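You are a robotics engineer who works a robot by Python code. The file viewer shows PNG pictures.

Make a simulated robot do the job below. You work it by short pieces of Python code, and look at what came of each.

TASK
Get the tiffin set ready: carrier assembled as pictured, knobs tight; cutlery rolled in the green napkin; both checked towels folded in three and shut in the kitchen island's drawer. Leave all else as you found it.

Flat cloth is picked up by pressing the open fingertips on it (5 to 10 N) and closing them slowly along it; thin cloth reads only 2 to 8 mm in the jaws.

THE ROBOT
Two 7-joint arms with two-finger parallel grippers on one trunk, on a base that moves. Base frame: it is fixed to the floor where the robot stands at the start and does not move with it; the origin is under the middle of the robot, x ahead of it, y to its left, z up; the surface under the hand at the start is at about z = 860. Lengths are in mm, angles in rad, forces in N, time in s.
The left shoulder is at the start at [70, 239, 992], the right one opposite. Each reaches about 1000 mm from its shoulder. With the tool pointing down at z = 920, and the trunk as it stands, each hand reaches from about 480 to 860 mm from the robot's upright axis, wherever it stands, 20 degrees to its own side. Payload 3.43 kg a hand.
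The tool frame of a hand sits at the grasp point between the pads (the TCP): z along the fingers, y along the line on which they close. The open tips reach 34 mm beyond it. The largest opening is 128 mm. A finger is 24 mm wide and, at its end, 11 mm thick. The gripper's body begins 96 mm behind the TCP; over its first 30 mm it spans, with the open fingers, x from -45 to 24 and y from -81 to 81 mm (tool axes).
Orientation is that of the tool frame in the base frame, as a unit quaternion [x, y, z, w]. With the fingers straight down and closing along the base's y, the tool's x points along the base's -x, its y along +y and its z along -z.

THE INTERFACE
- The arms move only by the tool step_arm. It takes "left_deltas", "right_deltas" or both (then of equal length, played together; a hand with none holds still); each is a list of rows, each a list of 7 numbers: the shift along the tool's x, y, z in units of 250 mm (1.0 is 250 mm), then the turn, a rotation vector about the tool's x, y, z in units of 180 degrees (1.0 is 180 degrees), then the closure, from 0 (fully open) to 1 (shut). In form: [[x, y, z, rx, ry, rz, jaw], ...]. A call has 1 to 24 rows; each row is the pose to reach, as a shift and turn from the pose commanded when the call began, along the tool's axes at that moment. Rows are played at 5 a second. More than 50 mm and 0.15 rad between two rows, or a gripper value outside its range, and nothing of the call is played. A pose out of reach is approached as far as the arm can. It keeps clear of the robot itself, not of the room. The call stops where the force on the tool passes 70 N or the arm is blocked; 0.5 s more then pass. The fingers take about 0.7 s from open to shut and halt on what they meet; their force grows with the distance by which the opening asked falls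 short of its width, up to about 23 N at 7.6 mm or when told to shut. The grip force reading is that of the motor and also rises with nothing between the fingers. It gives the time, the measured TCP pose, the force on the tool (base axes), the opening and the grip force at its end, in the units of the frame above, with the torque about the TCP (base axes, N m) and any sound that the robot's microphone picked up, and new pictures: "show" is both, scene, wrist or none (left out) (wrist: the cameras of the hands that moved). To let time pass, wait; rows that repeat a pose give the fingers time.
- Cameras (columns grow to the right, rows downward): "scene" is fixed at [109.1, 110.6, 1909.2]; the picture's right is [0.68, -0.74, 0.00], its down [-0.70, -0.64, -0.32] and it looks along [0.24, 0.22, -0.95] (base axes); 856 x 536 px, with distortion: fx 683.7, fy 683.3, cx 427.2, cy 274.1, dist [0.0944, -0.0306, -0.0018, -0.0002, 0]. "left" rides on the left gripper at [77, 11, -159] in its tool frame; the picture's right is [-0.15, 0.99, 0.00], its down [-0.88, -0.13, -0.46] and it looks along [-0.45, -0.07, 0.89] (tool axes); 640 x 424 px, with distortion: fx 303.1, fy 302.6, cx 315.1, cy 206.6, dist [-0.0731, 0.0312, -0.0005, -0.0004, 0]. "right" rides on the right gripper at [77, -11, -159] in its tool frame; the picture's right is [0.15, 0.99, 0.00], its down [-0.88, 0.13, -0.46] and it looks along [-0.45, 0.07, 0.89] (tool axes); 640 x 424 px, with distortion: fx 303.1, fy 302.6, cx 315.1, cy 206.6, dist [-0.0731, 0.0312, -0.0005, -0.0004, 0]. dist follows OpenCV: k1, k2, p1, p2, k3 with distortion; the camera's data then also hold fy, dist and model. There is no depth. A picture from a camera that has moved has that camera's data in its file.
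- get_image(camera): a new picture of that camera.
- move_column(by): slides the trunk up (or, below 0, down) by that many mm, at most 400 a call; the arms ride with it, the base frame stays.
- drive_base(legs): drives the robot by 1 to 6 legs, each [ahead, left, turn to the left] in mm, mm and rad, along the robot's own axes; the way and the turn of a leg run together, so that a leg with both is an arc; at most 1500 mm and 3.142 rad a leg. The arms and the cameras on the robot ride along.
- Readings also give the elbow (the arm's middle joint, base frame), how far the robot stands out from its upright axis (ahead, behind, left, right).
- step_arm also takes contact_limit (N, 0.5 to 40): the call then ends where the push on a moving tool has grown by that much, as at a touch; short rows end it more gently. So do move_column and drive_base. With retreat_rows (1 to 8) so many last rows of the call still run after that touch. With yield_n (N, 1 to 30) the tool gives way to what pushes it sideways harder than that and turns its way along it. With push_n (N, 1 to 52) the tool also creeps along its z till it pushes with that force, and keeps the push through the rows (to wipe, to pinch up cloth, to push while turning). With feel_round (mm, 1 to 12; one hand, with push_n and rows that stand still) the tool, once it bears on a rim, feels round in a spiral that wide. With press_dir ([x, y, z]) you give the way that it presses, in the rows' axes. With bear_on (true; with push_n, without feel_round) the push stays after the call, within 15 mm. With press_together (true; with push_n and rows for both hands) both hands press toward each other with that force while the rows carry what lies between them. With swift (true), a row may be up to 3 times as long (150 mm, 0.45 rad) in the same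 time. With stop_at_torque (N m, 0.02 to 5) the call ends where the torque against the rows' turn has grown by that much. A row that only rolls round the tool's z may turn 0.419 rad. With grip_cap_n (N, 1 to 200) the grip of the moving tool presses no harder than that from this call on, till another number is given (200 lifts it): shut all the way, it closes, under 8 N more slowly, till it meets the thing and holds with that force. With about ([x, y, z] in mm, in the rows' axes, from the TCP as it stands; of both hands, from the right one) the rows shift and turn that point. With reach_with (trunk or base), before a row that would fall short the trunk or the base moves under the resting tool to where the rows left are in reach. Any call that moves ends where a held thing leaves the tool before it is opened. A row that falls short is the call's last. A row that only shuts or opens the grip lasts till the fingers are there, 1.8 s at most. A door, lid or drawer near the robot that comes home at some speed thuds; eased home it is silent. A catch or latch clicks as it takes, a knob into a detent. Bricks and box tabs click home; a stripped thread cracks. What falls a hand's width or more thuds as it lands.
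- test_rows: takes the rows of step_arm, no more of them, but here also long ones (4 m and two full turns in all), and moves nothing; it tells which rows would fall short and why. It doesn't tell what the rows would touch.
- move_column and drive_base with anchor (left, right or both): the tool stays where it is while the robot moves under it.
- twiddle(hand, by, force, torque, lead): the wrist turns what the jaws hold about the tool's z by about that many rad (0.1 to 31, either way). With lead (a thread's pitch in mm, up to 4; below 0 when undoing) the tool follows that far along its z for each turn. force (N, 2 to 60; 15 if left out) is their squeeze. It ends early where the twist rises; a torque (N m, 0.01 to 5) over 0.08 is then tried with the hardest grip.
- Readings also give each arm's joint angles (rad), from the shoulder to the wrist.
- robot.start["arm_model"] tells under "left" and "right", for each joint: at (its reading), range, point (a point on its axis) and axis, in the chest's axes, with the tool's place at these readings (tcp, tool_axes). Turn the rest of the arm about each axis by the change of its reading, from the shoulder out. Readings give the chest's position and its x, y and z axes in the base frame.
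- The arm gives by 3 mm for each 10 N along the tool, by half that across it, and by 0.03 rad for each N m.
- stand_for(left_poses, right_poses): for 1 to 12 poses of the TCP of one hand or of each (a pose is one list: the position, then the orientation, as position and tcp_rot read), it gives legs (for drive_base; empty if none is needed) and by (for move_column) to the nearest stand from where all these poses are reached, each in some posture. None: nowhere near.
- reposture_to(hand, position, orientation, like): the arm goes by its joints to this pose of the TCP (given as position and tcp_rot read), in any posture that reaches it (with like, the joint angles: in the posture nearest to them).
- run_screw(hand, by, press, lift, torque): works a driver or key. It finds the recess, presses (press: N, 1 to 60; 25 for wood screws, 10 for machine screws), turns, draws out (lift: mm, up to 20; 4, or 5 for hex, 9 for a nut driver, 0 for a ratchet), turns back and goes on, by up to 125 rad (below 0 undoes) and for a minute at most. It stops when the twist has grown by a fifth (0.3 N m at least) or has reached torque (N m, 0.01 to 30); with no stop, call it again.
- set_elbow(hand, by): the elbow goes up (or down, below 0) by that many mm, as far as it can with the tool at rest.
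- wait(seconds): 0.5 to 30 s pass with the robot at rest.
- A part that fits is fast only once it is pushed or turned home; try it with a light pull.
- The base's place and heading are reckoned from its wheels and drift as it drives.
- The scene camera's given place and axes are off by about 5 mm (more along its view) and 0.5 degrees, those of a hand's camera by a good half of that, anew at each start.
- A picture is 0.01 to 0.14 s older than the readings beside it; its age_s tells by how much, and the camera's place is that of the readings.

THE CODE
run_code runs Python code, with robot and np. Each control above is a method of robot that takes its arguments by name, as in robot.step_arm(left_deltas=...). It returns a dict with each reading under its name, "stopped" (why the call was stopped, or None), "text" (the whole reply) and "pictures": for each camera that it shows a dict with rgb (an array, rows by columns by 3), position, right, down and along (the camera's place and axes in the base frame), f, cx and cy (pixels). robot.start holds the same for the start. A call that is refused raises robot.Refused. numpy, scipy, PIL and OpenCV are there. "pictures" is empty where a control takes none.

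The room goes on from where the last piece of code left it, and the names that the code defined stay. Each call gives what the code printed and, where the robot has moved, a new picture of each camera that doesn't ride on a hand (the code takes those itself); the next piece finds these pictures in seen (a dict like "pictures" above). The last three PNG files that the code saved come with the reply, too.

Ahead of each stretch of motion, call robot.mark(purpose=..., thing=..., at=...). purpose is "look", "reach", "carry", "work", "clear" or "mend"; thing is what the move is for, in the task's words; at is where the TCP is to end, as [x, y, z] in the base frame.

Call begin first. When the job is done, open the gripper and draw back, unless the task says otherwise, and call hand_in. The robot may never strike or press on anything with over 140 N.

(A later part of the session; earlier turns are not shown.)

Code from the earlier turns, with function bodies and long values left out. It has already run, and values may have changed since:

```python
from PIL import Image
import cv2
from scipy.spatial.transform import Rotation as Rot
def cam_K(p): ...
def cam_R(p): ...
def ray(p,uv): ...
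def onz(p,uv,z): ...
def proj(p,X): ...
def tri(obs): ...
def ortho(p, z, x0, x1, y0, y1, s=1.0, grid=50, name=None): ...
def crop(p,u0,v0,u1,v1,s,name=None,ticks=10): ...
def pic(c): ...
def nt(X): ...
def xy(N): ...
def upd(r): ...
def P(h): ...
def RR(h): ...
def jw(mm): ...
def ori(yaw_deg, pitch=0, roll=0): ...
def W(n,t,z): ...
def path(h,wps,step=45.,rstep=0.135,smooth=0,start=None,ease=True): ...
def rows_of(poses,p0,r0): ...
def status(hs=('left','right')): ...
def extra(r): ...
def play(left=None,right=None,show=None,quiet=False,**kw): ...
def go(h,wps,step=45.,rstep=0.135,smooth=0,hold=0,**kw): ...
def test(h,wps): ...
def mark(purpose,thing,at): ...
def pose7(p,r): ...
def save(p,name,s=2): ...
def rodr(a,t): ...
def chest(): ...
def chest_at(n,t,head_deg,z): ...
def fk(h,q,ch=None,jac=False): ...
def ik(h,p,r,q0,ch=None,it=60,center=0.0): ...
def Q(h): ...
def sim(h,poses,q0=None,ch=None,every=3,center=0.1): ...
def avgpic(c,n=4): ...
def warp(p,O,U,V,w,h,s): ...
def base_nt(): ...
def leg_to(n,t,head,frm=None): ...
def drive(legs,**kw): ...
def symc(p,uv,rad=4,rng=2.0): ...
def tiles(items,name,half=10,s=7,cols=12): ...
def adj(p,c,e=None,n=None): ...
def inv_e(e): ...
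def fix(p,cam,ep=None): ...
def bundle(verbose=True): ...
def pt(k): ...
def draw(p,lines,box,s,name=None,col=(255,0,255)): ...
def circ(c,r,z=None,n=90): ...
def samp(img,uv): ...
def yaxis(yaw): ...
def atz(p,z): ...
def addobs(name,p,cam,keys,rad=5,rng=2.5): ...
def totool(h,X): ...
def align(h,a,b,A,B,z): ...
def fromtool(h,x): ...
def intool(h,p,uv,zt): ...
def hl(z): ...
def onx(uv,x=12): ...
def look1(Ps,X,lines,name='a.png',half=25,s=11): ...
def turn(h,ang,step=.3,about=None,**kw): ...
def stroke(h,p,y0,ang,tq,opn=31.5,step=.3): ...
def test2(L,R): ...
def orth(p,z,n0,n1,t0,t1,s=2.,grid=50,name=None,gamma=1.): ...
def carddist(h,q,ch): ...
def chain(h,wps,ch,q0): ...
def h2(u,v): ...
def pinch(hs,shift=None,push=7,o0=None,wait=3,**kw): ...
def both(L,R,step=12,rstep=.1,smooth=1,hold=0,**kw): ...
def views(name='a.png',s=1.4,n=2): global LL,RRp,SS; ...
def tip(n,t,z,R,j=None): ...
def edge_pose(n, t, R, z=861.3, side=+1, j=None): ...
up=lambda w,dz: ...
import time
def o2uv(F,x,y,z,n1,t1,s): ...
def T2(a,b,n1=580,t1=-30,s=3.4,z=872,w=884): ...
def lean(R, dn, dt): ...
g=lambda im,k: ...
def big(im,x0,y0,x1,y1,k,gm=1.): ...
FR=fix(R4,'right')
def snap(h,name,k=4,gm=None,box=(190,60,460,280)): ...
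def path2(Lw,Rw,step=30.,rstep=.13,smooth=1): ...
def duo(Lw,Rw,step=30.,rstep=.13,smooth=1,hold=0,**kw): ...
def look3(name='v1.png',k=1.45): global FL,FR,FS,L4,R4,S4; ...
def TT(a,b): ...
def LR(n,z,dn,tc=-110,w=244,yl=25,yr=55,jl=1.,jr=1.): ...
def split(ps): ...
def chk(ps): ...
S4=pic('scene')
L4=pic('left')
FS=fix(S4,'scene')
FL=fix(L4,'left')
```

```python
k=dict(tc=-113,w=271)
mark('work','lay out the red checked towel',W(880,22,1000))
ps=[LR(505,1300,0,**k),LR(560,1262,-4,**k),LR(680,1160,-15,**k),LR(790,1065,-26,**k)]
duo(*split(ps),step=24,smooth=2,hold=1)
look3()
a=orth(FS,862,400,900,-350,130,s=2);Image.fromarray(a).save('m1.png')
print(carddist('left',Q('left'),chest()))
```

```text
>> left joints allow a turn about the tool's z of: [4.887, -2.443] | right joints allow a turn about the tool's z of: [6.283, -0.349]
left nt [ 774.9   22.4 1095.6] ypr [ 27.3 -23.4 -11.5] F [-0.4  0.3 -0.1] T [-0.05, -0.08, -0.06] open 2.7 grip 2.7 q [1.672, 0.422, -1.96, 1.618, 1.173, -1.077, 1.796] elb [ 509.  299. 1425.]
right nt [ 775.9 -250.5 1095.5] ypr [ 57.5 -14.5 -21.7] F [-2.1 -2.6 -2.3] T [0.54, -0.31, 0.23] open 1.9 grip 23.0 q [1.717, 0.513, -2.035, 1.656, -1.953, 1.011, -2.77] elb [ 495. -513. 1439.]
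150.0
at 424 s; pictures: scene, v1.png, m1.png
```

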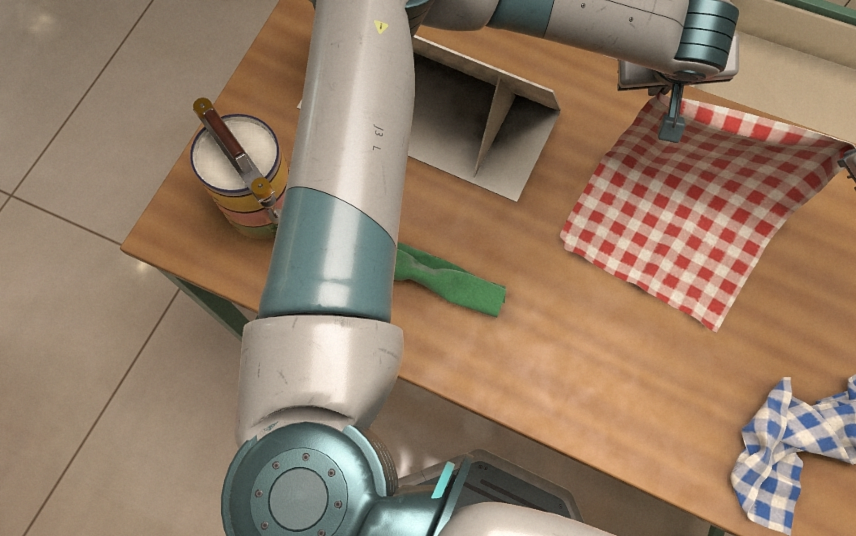

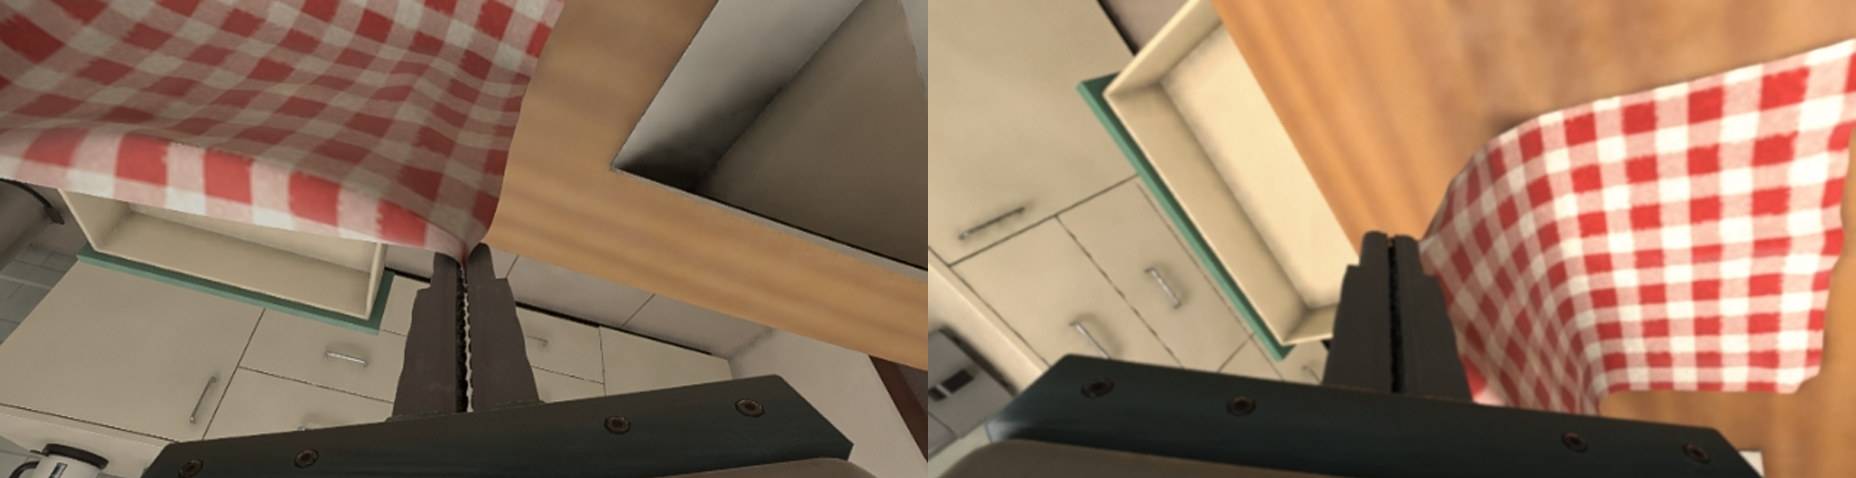

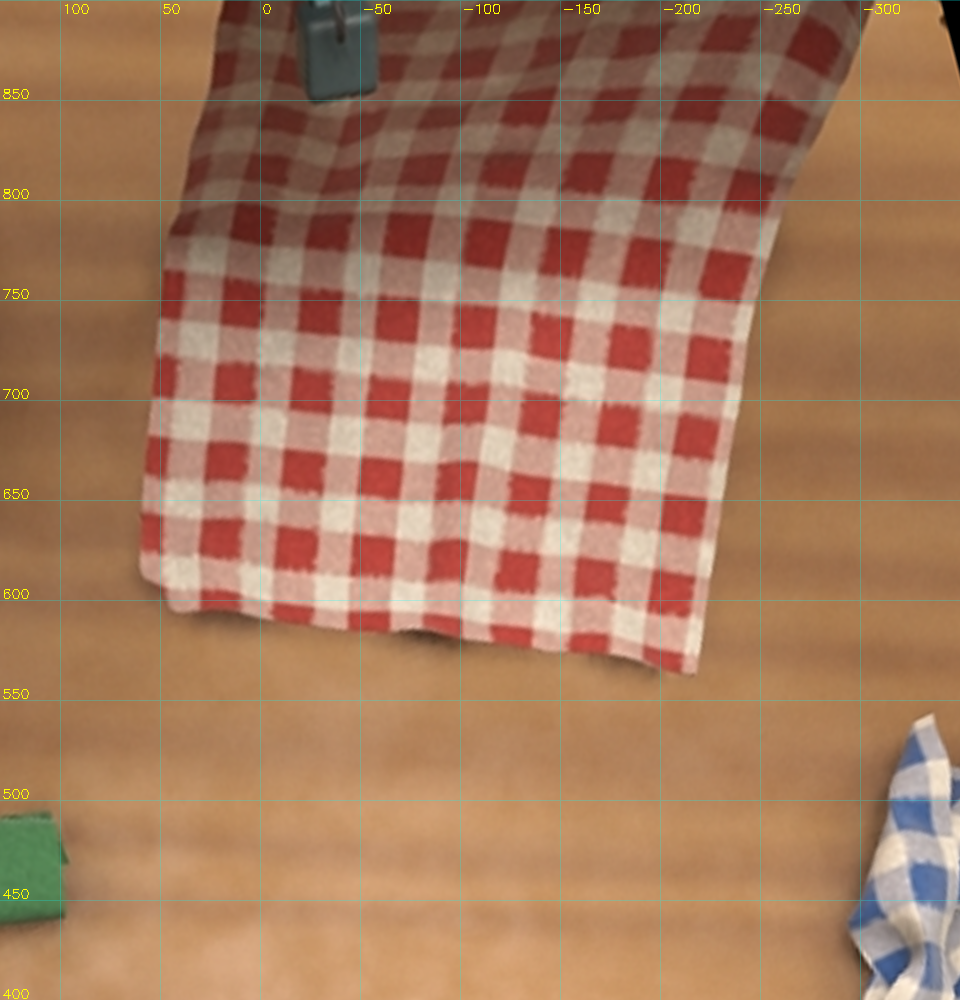

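```python
class TF:
    def __init__(s,n,t,deg): s.o=np.array([n,t],float);s.deg=deg;a=np.radians(deg);s.u=np.array([np.cos(a),np.sin(a)]);s.v=np.array([-np.sin(a),np.cos(a)])
    def nt(s,u,v): return s.o+u*s.u+v*s.v
    def W(s,u,v,z): return W(*s.nt(u,v),z)
    def uv(s,n,t): d=np.array([n,t])-s.o;return np.array([d@s.u,d@s.v])
    def R(s,yaw,dn=0,dt=0): return Rot.from_euler('z',np.radians(s.deg))*lean(ori(yaw),dn,dt)
    def tip(s,u,v,z,R,j=None): return tip(*s.nt(u,v),z,R,j)
def orthT(F,T,z,u0,u1,v0,v1,s=2.,grid=50,gamma=1.,name=None):
    H=int((u1-u0)*s);Wd=int((v1-v0)*s)
    V_,U_=np.meshgrid(v1-(np.arange(Wd)+.5)/s,u1-(np.arange(H)+.5)/s)
    p=T.o+U_.ravel()[:,None]*T.u+V_.ravel()[:,None]*T.v
    uv=proj(F,xy(np.c_[p,np.full(len(p),z)])).astype(np.float32)
    im=g(cv2.remap(F['rgb'],uv[:,0].reshape(H,Wd),uv[:,1].reshape(H,Wd),cv2.INTER_CUBIC),gamma).copy()
    if grid:
        ov=im.copy();us=range(int(np.ceil(u0/grid))*grid,int(u1)+1,grid);vs=range(int(np.ceil(v0/grid))*grid,int(v1)+1,grid)
        for x in us: cv2.line(ov,(0,int((u1-x)*s)),(Wd,int((u1-x)*s)),(0,255,255),1)
        for y in vs: cv2.line(ov,(int((v1-y)*s),0),(int((v1-y)*s),H),(0,255,255),1)
        im=cv2.addWeighted(im,.7,ov,.3,0)
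        for x in us: cv2.putText(im,str(x),(2,int((u1-x)*s)-2),0,.5,(255,255,0),1)
        for y in vs: cv2.putText(im,str(y),(int((v1-y)*s)+2,14),0,.5,(255,255,0),1)
    if name: Image.fromarray(im).save(name)
    return im
T=TF(581,-80,-6.4)
Image.fromarray(np.hstack([orthT(FS,T,862,-30,330,-180,180,2.5),orthT(FR,T,862,-30,330,-180,180,2.5,gamma=1.3)])).save('m1.png')
def PT(u,h,dn,yl,yr,dl=0,vl=137,vr=-136,jl=1.,jr=1.):
    return T.tip(u+dl,vl,860+h,T.R(yl,dn),jl),T.tip(u,vr,860+h,T.R(yr,dn),jr)
ps=[PT(300,105,-30,60,62,8),PT(255,95,-36,80,62,12),PT(205,60,-42,88,62,14),PT(165,12,-46,88,62,15),PT(115,14,-46,88,62,15)]
chk(ps)
```

```text
left [885.  24. 994.] [ 1.22  0.29 -1.44  1.05  0.91 -1.02  1.82] err 0.0 marg 0.69 card 114.0
left [842.  29. 983.] [ 0.97  0.36 -1.12  1.34  0.54 -1.16  2.2 ] err 0.0 marg 0.76 card 89.0
left [791.  34. 945.] [ 0.66  0.34 -0.83  1.53  0.24 -1.18  2.24] err 0.0 marg 0.74 card 100.0
left [751.  39. 896.] [ 0.41  0.26 -0.62  1.59  0.04 -1.07  2.1 ] err 0.0 marg 0.66 card 125.0
left [701.  44. 898.] [ 0.25  0.21 -0.49  1.75 -0.02 -1.13  1.98] err 0.0 marg 0.61 card 152.0
right [ 847. -247.  994.] [ 1.54  0.34 -2.1   1.28 -2.04  0.85 -2.84] err 0.0 marg 0.17 card 387.0
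right [ 799. -241.  983.] [ 1.52  0.4  -2.12  1.52 -2.36  0.94 -2.51] err 0.0 marg 0.44 card 373.0
right [ 747. -235.  945.] [ 1.4   0.43 -2.11  1.68 -2.68  1.1  -2.3 ] err 0.0 marg 0.19 card 372.0
right [ 706. -231.  896.] [ 1.43  0.31 -2.39  1.71 -2.83  1.14 -1.93] err 0.0 marg 0.03 card 385.0
right [ 656. -225.  898.] [ 1.46  0.25 -2.48  1.85 -2.83  1.25 -1.79] err 2.8 marg 0.03 card 393.0
every row is in reach
at 424 s; pictures: scene, m1.png
```

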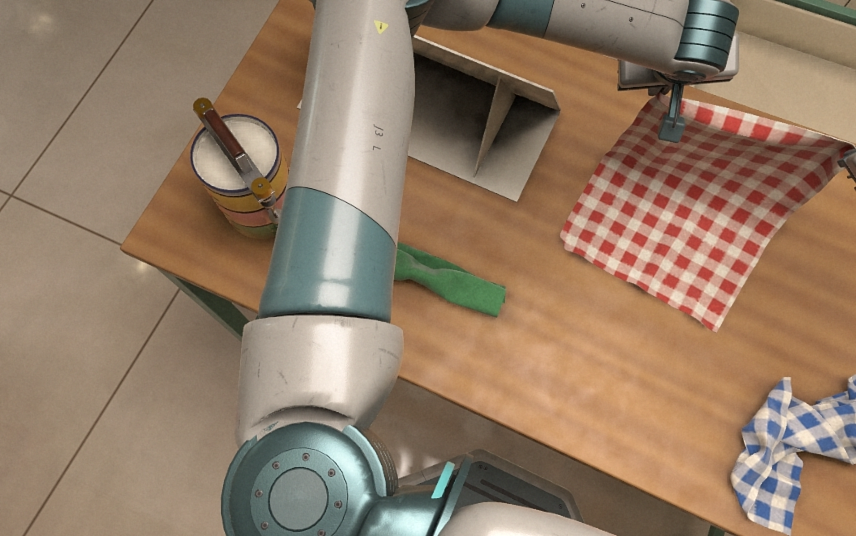

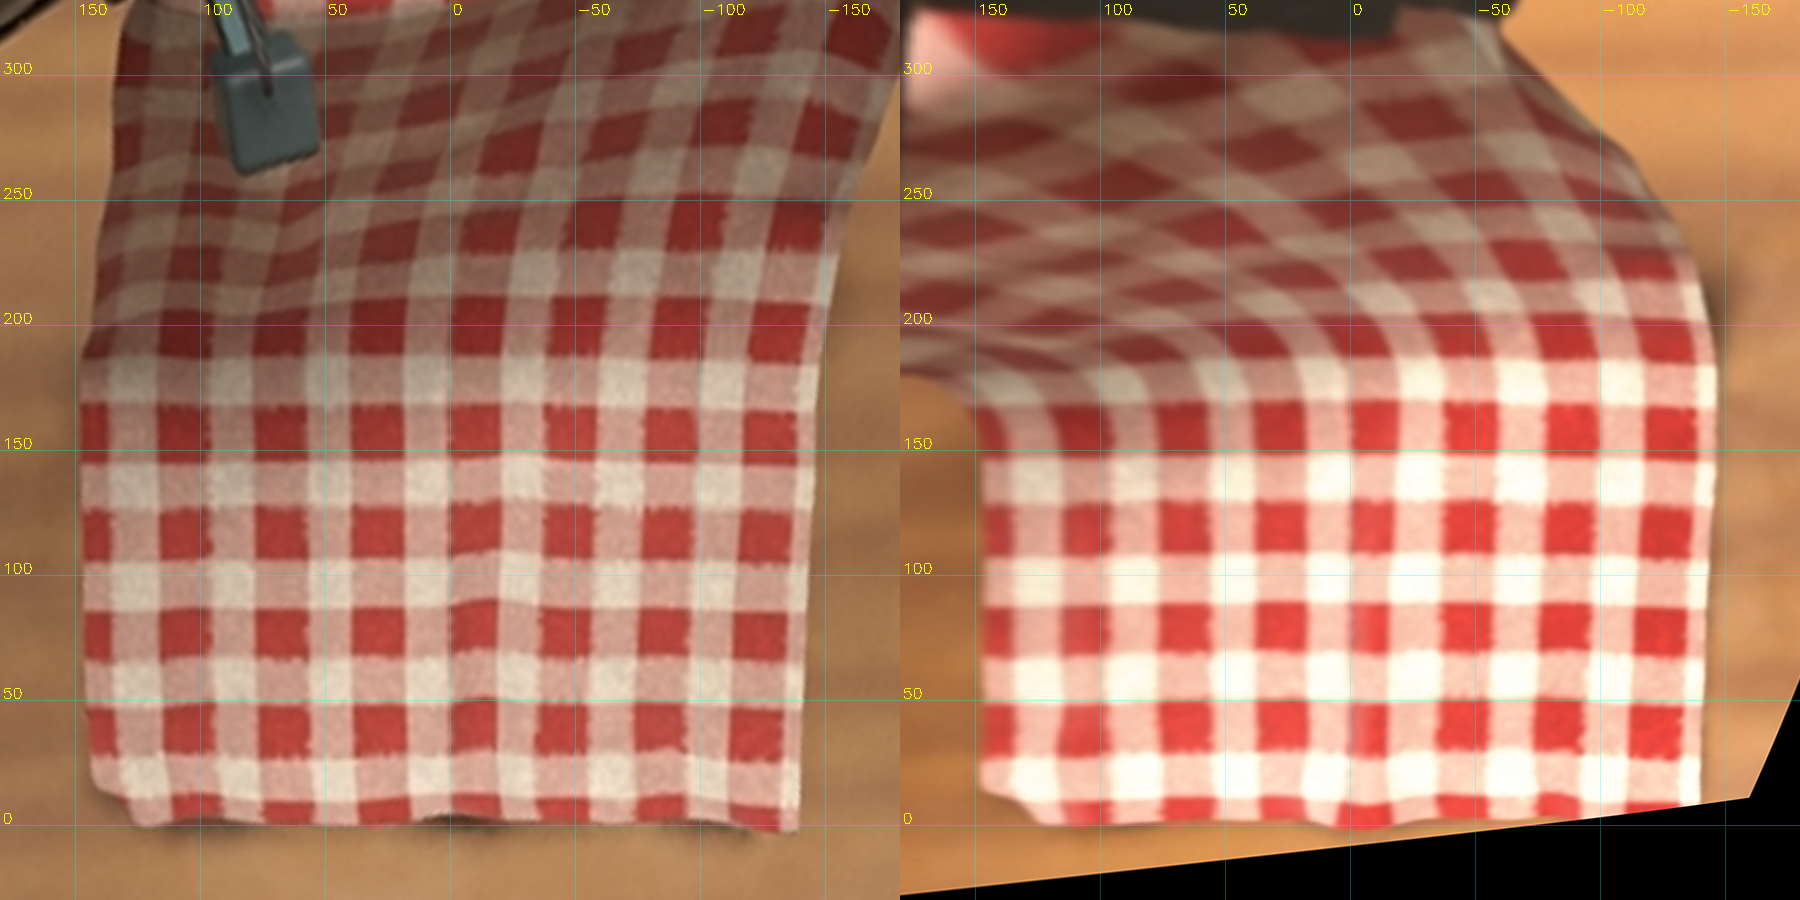

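```python
Image.fromarray(big(S4,540,70,856,340,5)).save('m2.png')
mark('work','fold the red checked towel in three',ps[0][0][0])
duo(*split([PT(255,160,-28,42,60,4,vl=131,vr=-141),PT(298,108,-30,60,62,8)]),step=22,smooth=1,hold=1)
print(carddist('left',Q('left'),chest()))
look3()
Image.fromarray(np.hstack([orthT(FS,T,862,-30,330,-180,180,2.5),orthT(FR,T,862,-30,330,-180,180,2.5,gamma=1.3)])).save('m1.png')
chk(ps[1:])
```

```text
>> left joints allow a turn about the tool's z of: [5.061, -2.094] | right joints allow a turn about the tool's z of: [6.283, -0.175]
left nt [883.7  23.8 997.8] ypr [ 57.  -14.4 -26.7] F [-0.6  0.4 -0.4] T [-0.05, -0.13, -0.07] open 2.7 grip 2.6 q [1.414, 0.293, -1.85, 1.091, 1.134, -0.843, 1.986] elb [ 520.  245. 1323.]
right nt [ 845.  -246.4  997.4] ypr [ 59.  -13.8 -27. ] F [-2.1 -2.8 -2.2] T [0.51, -0.33, 0.29] open 1.9 grip 23.1 q [1.531, 0.363, -2.072, 1.312, -2.072, 0.873, -2.824] elb [ 519. -453. 1366.]
137.0
left [842.  29. 983.] [ 1.06  0.4  -1.29  1.34  0.62 -1.09  2.3 ] err 0.0 marg 0.7 card 91.0
left [791.  34. 945.] [ 0.7   0.38 -0.92  1.53  0.27 -1.15  2.32] err 0.0 marg 0.68 card 100.0
left [751.  39. 896.] [ 0.42  0.28 -0.67  1.59  0.05 -1.06  2.15] err 0.0 marg 0.68 card 125.0
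left [701.  44. 898.] [ 0.26  0.22 -0.51  1.75 -0.02 -1.12  2.01] err 0.0 marg 0.62 card 152.0
right [ 799. -241.  983.] [ 1.51  0.4  -2.12  1.52 -2.37  0.94 -2.51] err 0.0 marg 0.45 card 373.0
right [ 747. -235.  945.] [ 1.4   0.43 -2.11  1.68 -2.68  1.1  -2.29] err 0.0 marg 0.18 card 372.0
right [ 706. -231.  896.] [ 1.42  0.31 -2.39  1.71 -2.83  1.14 -1.93] err 0.0 marg 0.03 card 385.0
right [ 656. -225.  898.] [ 1.46  0.25 -2.48  1.85 -2.83  1.25 -1.79] err 2.8 marg 0.03 card 393.0
every row is in reach
at 426 s; pictures: scene, m2.png, v1.png, m1.png
```

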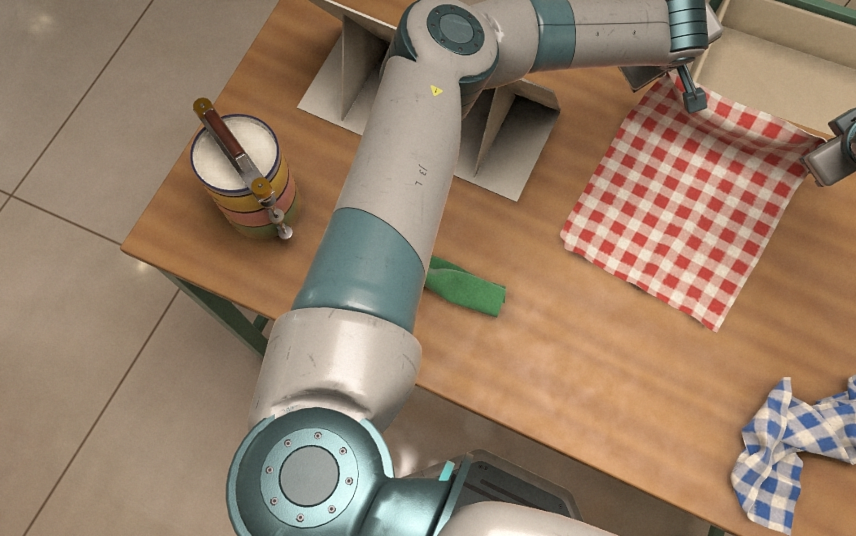

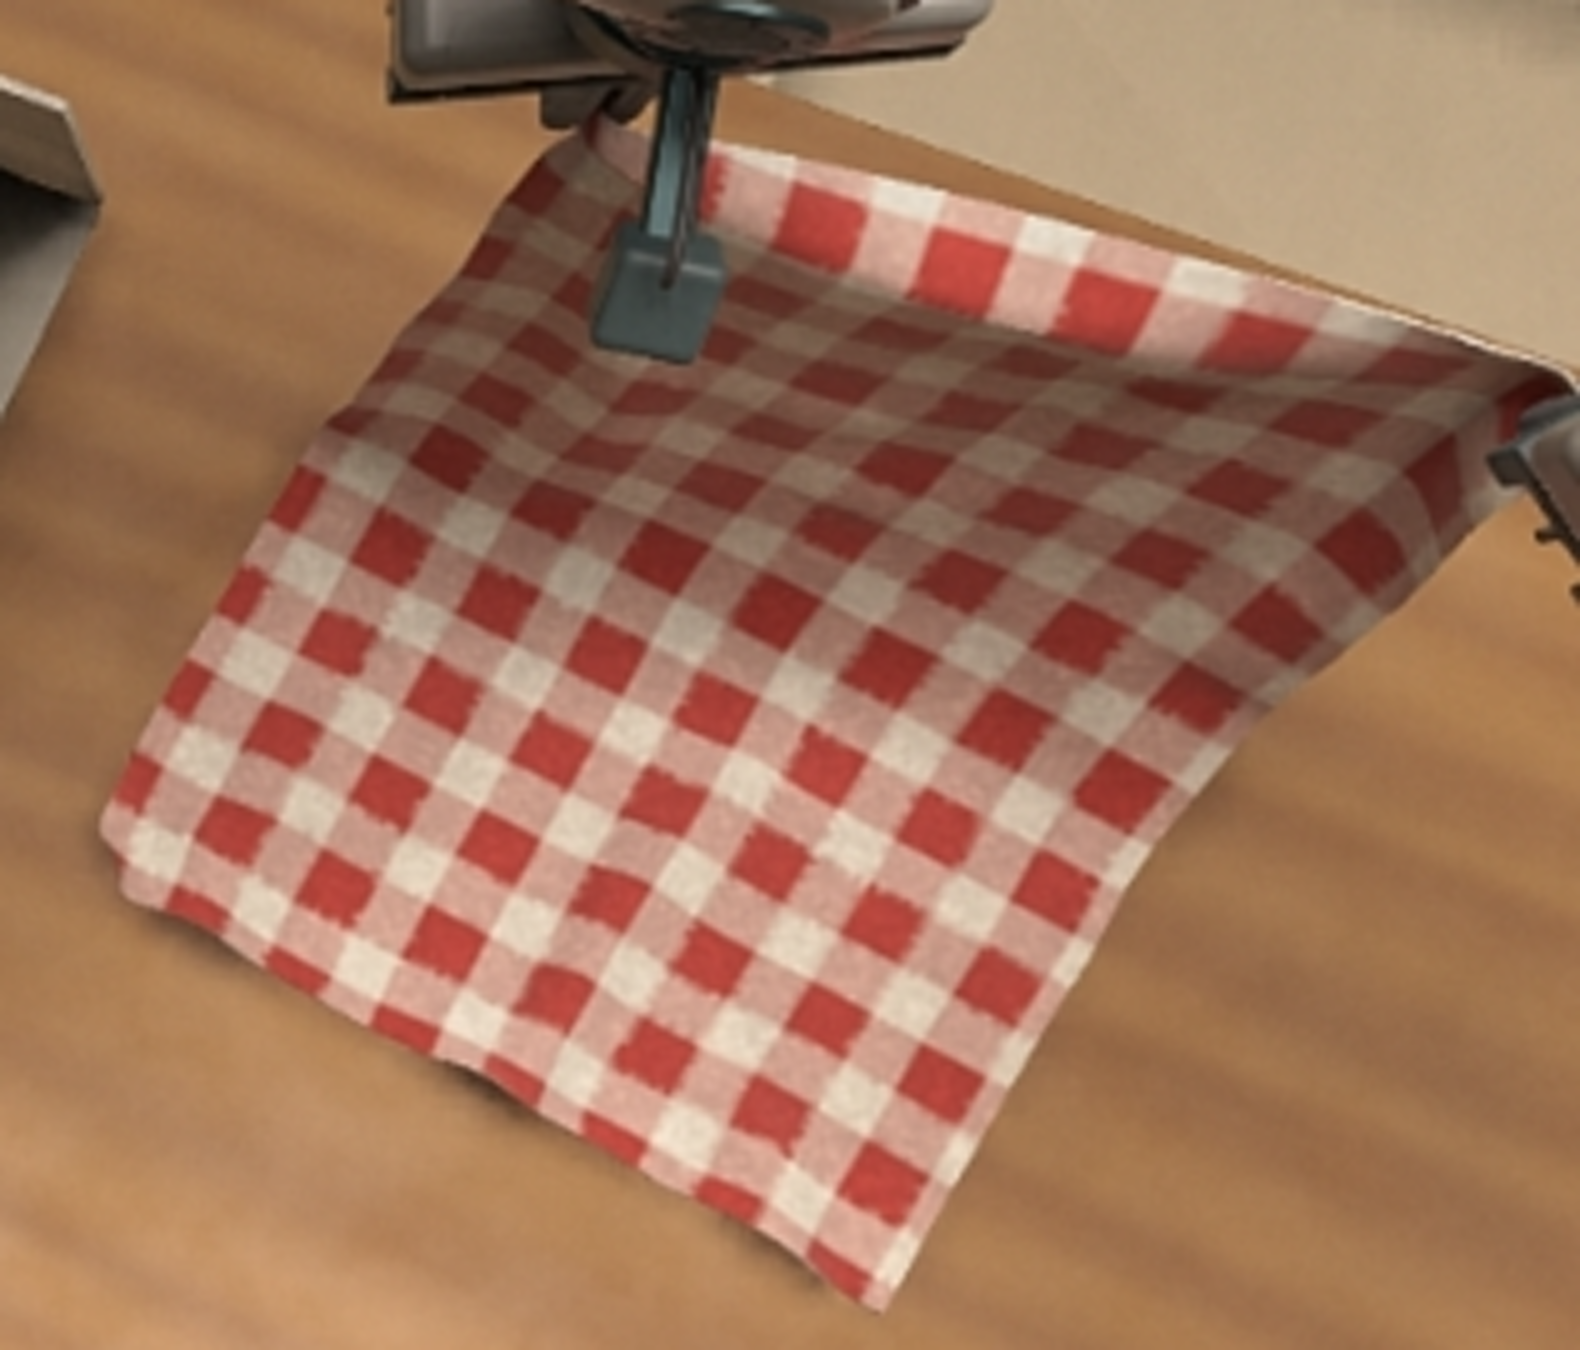

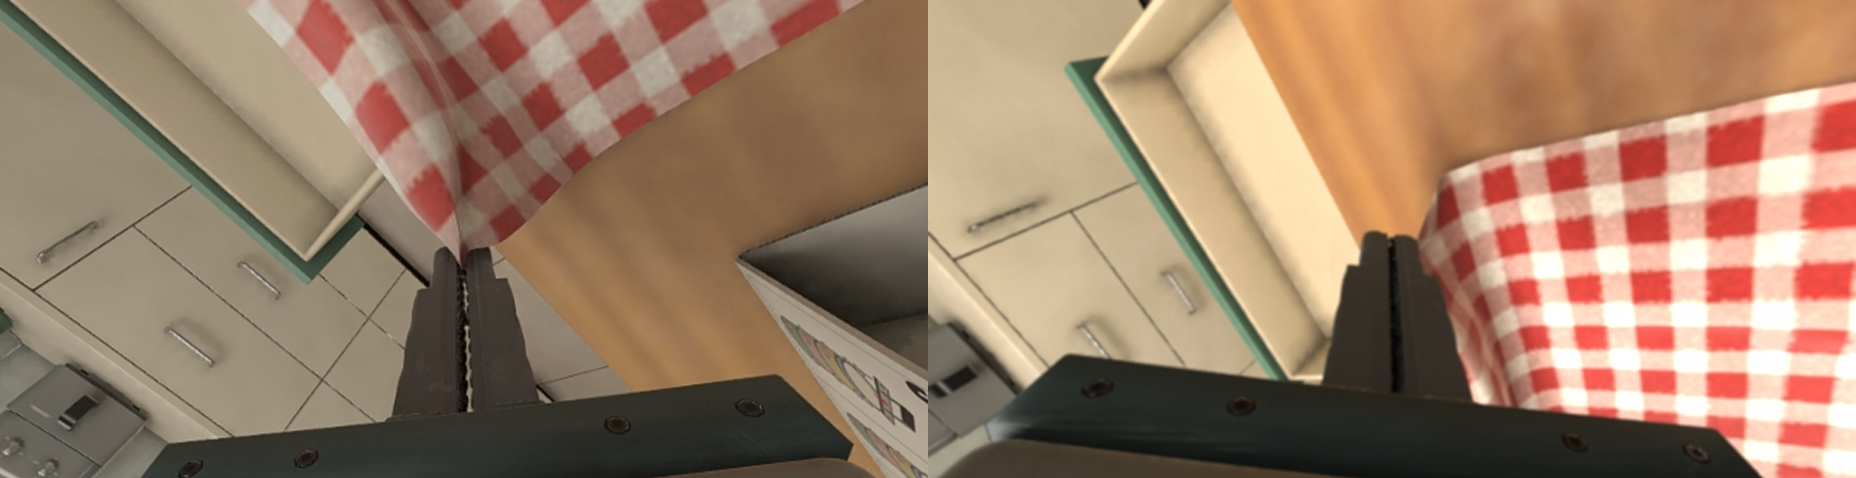

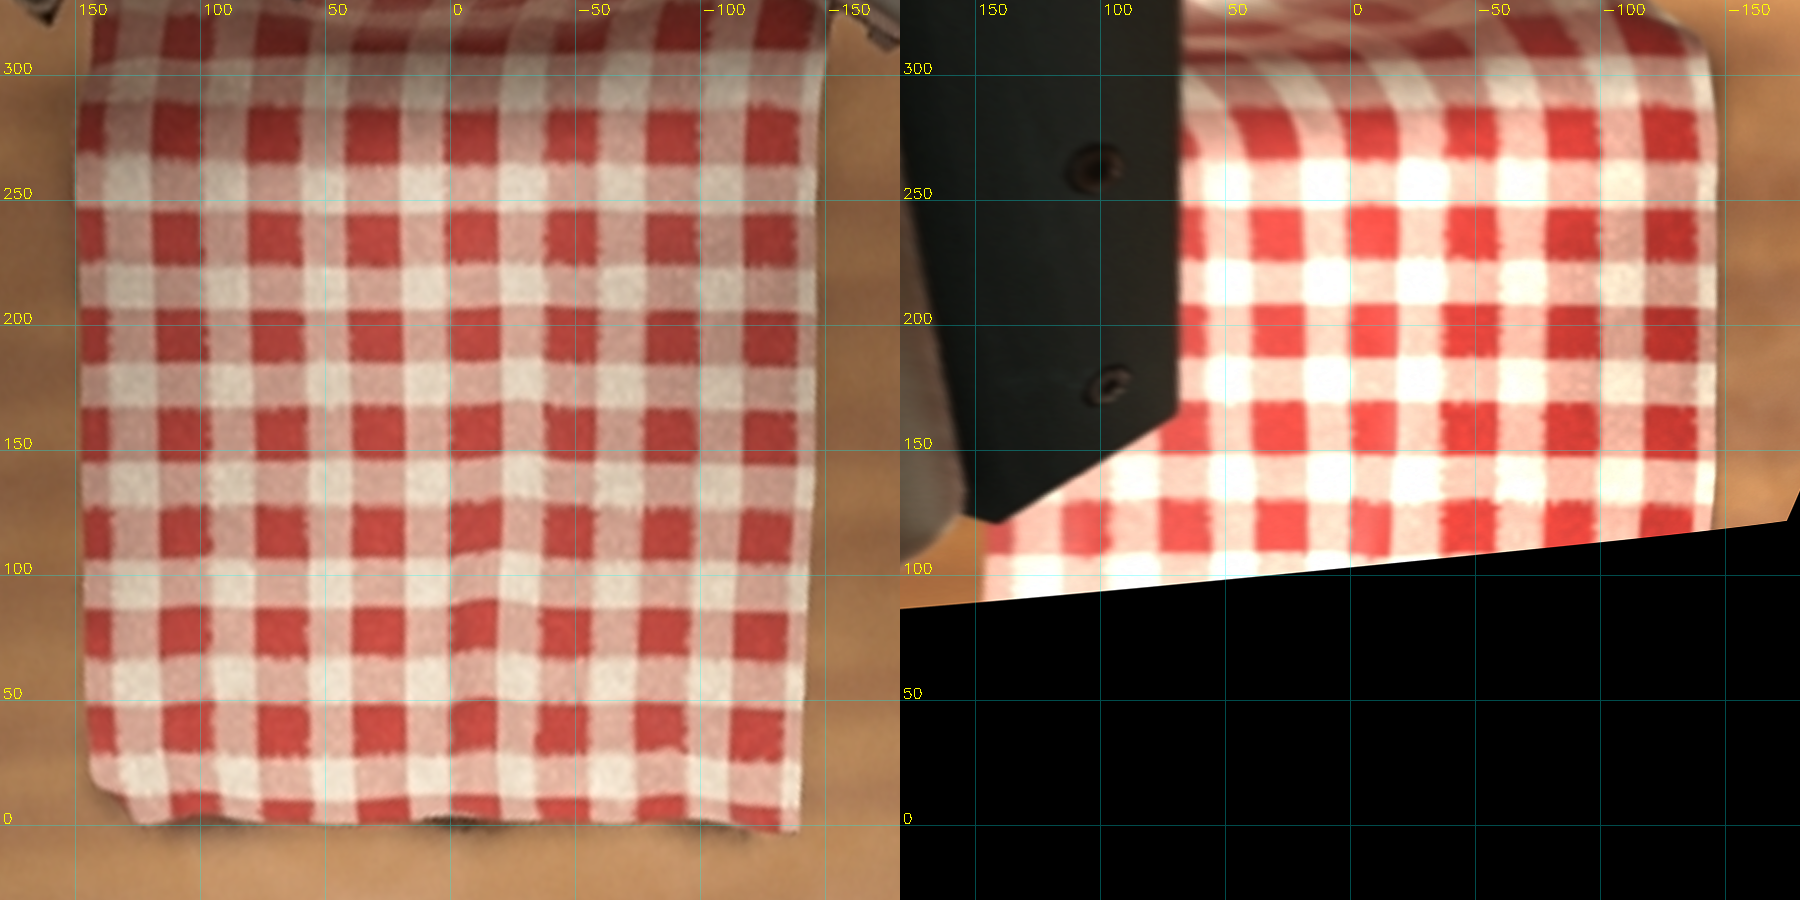

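```python
ps=[PT(252,95,-35,78,62,12,vl=138),PT(203,60,-41,86,62,14,vl=138),PT(163,13,-45,86,62,15,vl=138)]
mark('work','fold the red checked towel in three',ps[-1][0][0])
duo(*split(ps),step=18,smooth=1,hold=2)
print(carddist('left',Q('left'),chest()))
look3()
Image.fromarray(big(S4,540,70,856,340,5)).save('m2.png')
Image.fromarray(np.hstack([orthT(FS,T,865,-30,330,-180,180,2.5),orthT(FL,T,865,-30,330,-180,180,2.5,gamma=.85)])).save('m1.png')
```

```text
>> left joints allow a turn about the tool's z of: [6.283, -1.396] | right joints allow a turn about the tool's z of: [5.236, -1.222]
left nt [749.3  39.5 896.9] ypr [ 80.7  -2.8 -45.1] F [ 0.   0.7 -0.3] T [-0.11, -0.03, -0.16] open 2.7 grip 2.8 q [0.838, 0.517, -1.382, 1.6, 0.18, -1.023, 2.742] elb [ 399.  334. 1142.]
right nt [ 704.5 -230.4  897.7] ypr [ 62.9 -19.1 -41.6] F [-3.9 -4.6 -3.4] T [0.74, -0.7, 0.67] open 1.9 grip 22.7 q [1.295, 0.421, -2.147, 1.728, -2.866, 1.201, -2.159] elb [ 492. -478. 1270.]
125.0
at 429 s; pictures: scene, v1.png, m2.png, m1.png
```

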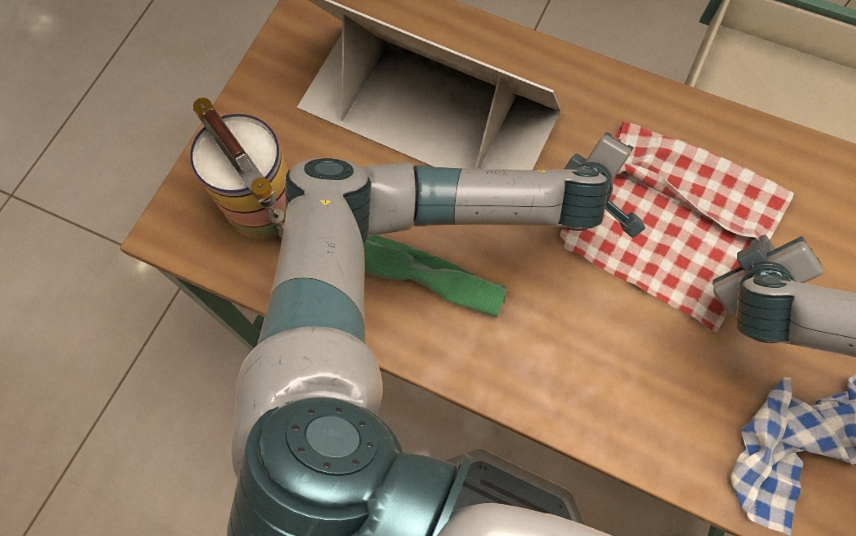

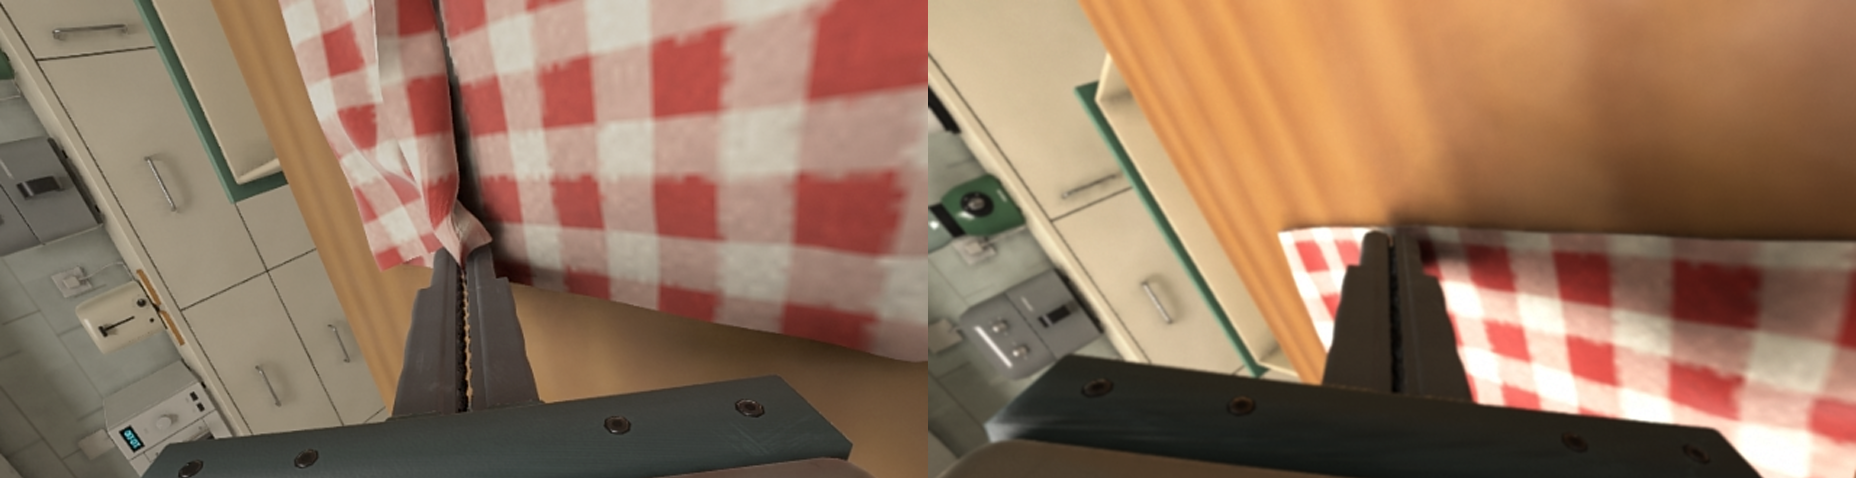

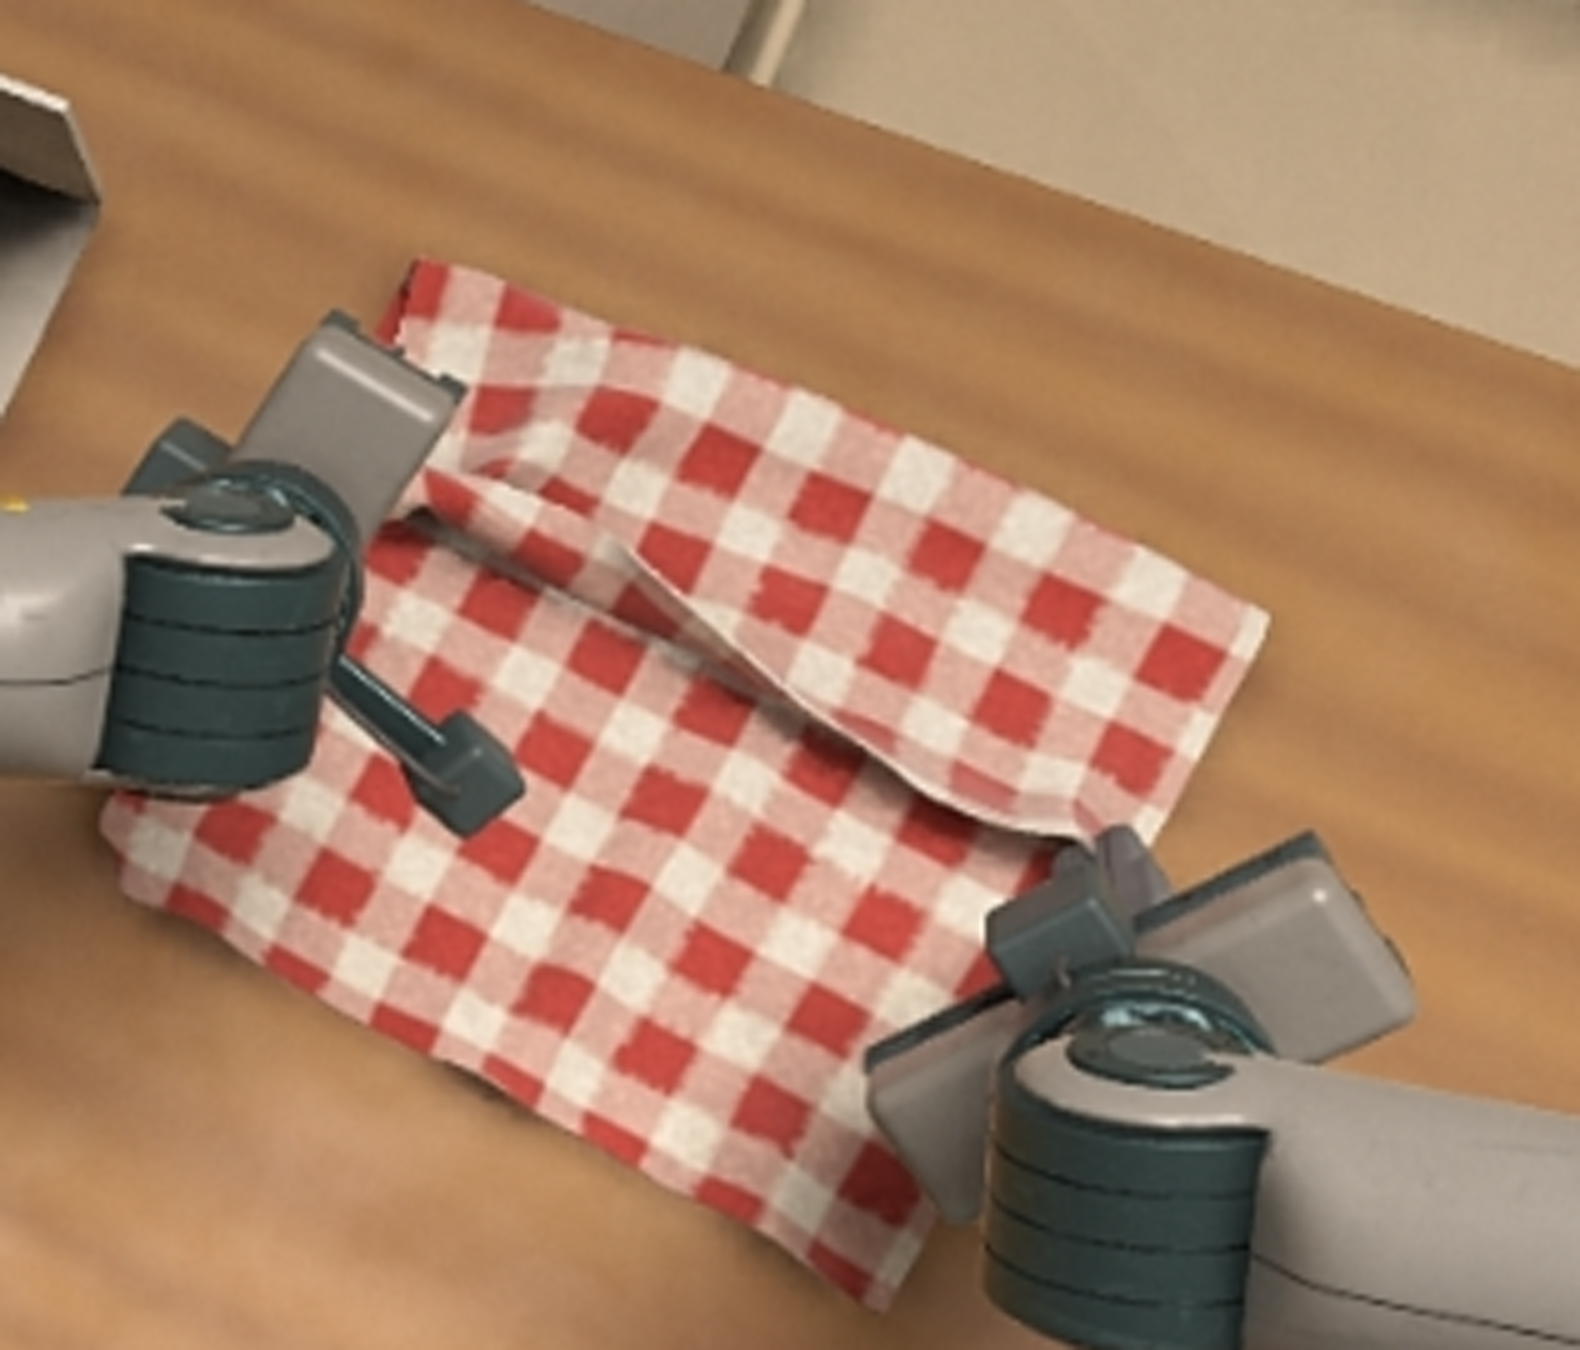

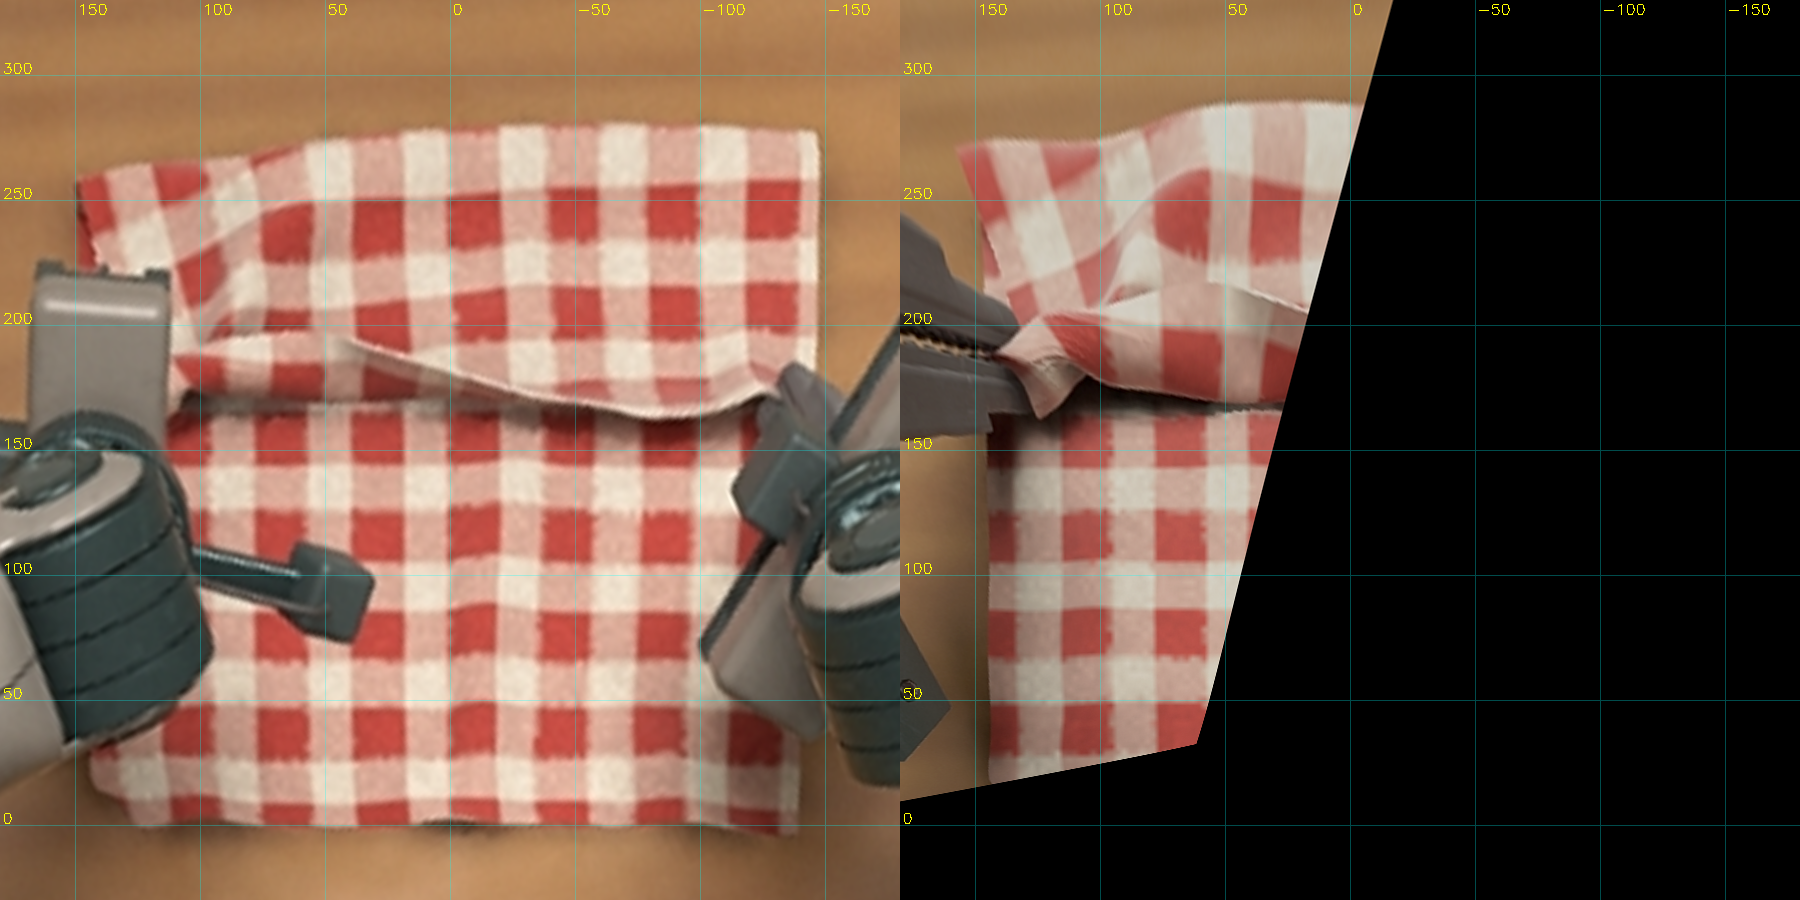

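```python
mark('clear','red checked towel',PT(105,25,-45,86,62,5)[0][0])
duo(*split([PT(167,18,-45,86,62,15,vl=138,jl=jw(14),jr=jw(14))]),step=3,smooth=0,hold=2,quiet=True)
look3('v2.png')
duo(*split([PT(130,18,-45,86,62,10,vl=138,jl=jw(14),jr=jw(14)),PT(105,26,-43,86,62,5,vl=138,jl=jw(14),jr=jw(14))]),step=12,smooth=1,hold=1)
look3()
Image.fromarray(np.hstack([orthT(FS,T,865,-30,330,-180,180,2.5),orthT(FL,T,865,-30,330,-180,180,2.5,gamma=.85)])).save('m1.png')
```

```text
>> left joints allow a turn about the tool's z of: [6.283, -1.396] | right joints allow a turn about the tool's z of: [5.236, -1.222]
  >> left joints allow a turn about the tool's z of: [6.283, -1.571] | right joints allow a turn about the tool's z of: [5.236, -1.222]
left nt [683.1  48.1 910.8] ypr [ 80.6  -2.7 -43.1] F [-0.3  0.4 -0.6] T [-0.04, -0.1, -0.15] open 14.4 grip 0.1 q [0.667, 0.572, -1.208, 1.831, 0.145, -1.187, 2.637] elb [ 348.  358. 1108.]
right nt [ 646.9 -224.7  910.7] ypr [ 62.4 -18.7 -39.5] F [-3.3 -4.2 -3.9] T [0.7, -0.72, 0.58] open 13.8 grip 0.0 q [1.36, 0.407, -2.248, 1.906, -2.841, 1.304, -2.033] elb [ 499. -474. 1292.]
at 433 s; pictures: scene, v2.png, v1.png, m1.png
```

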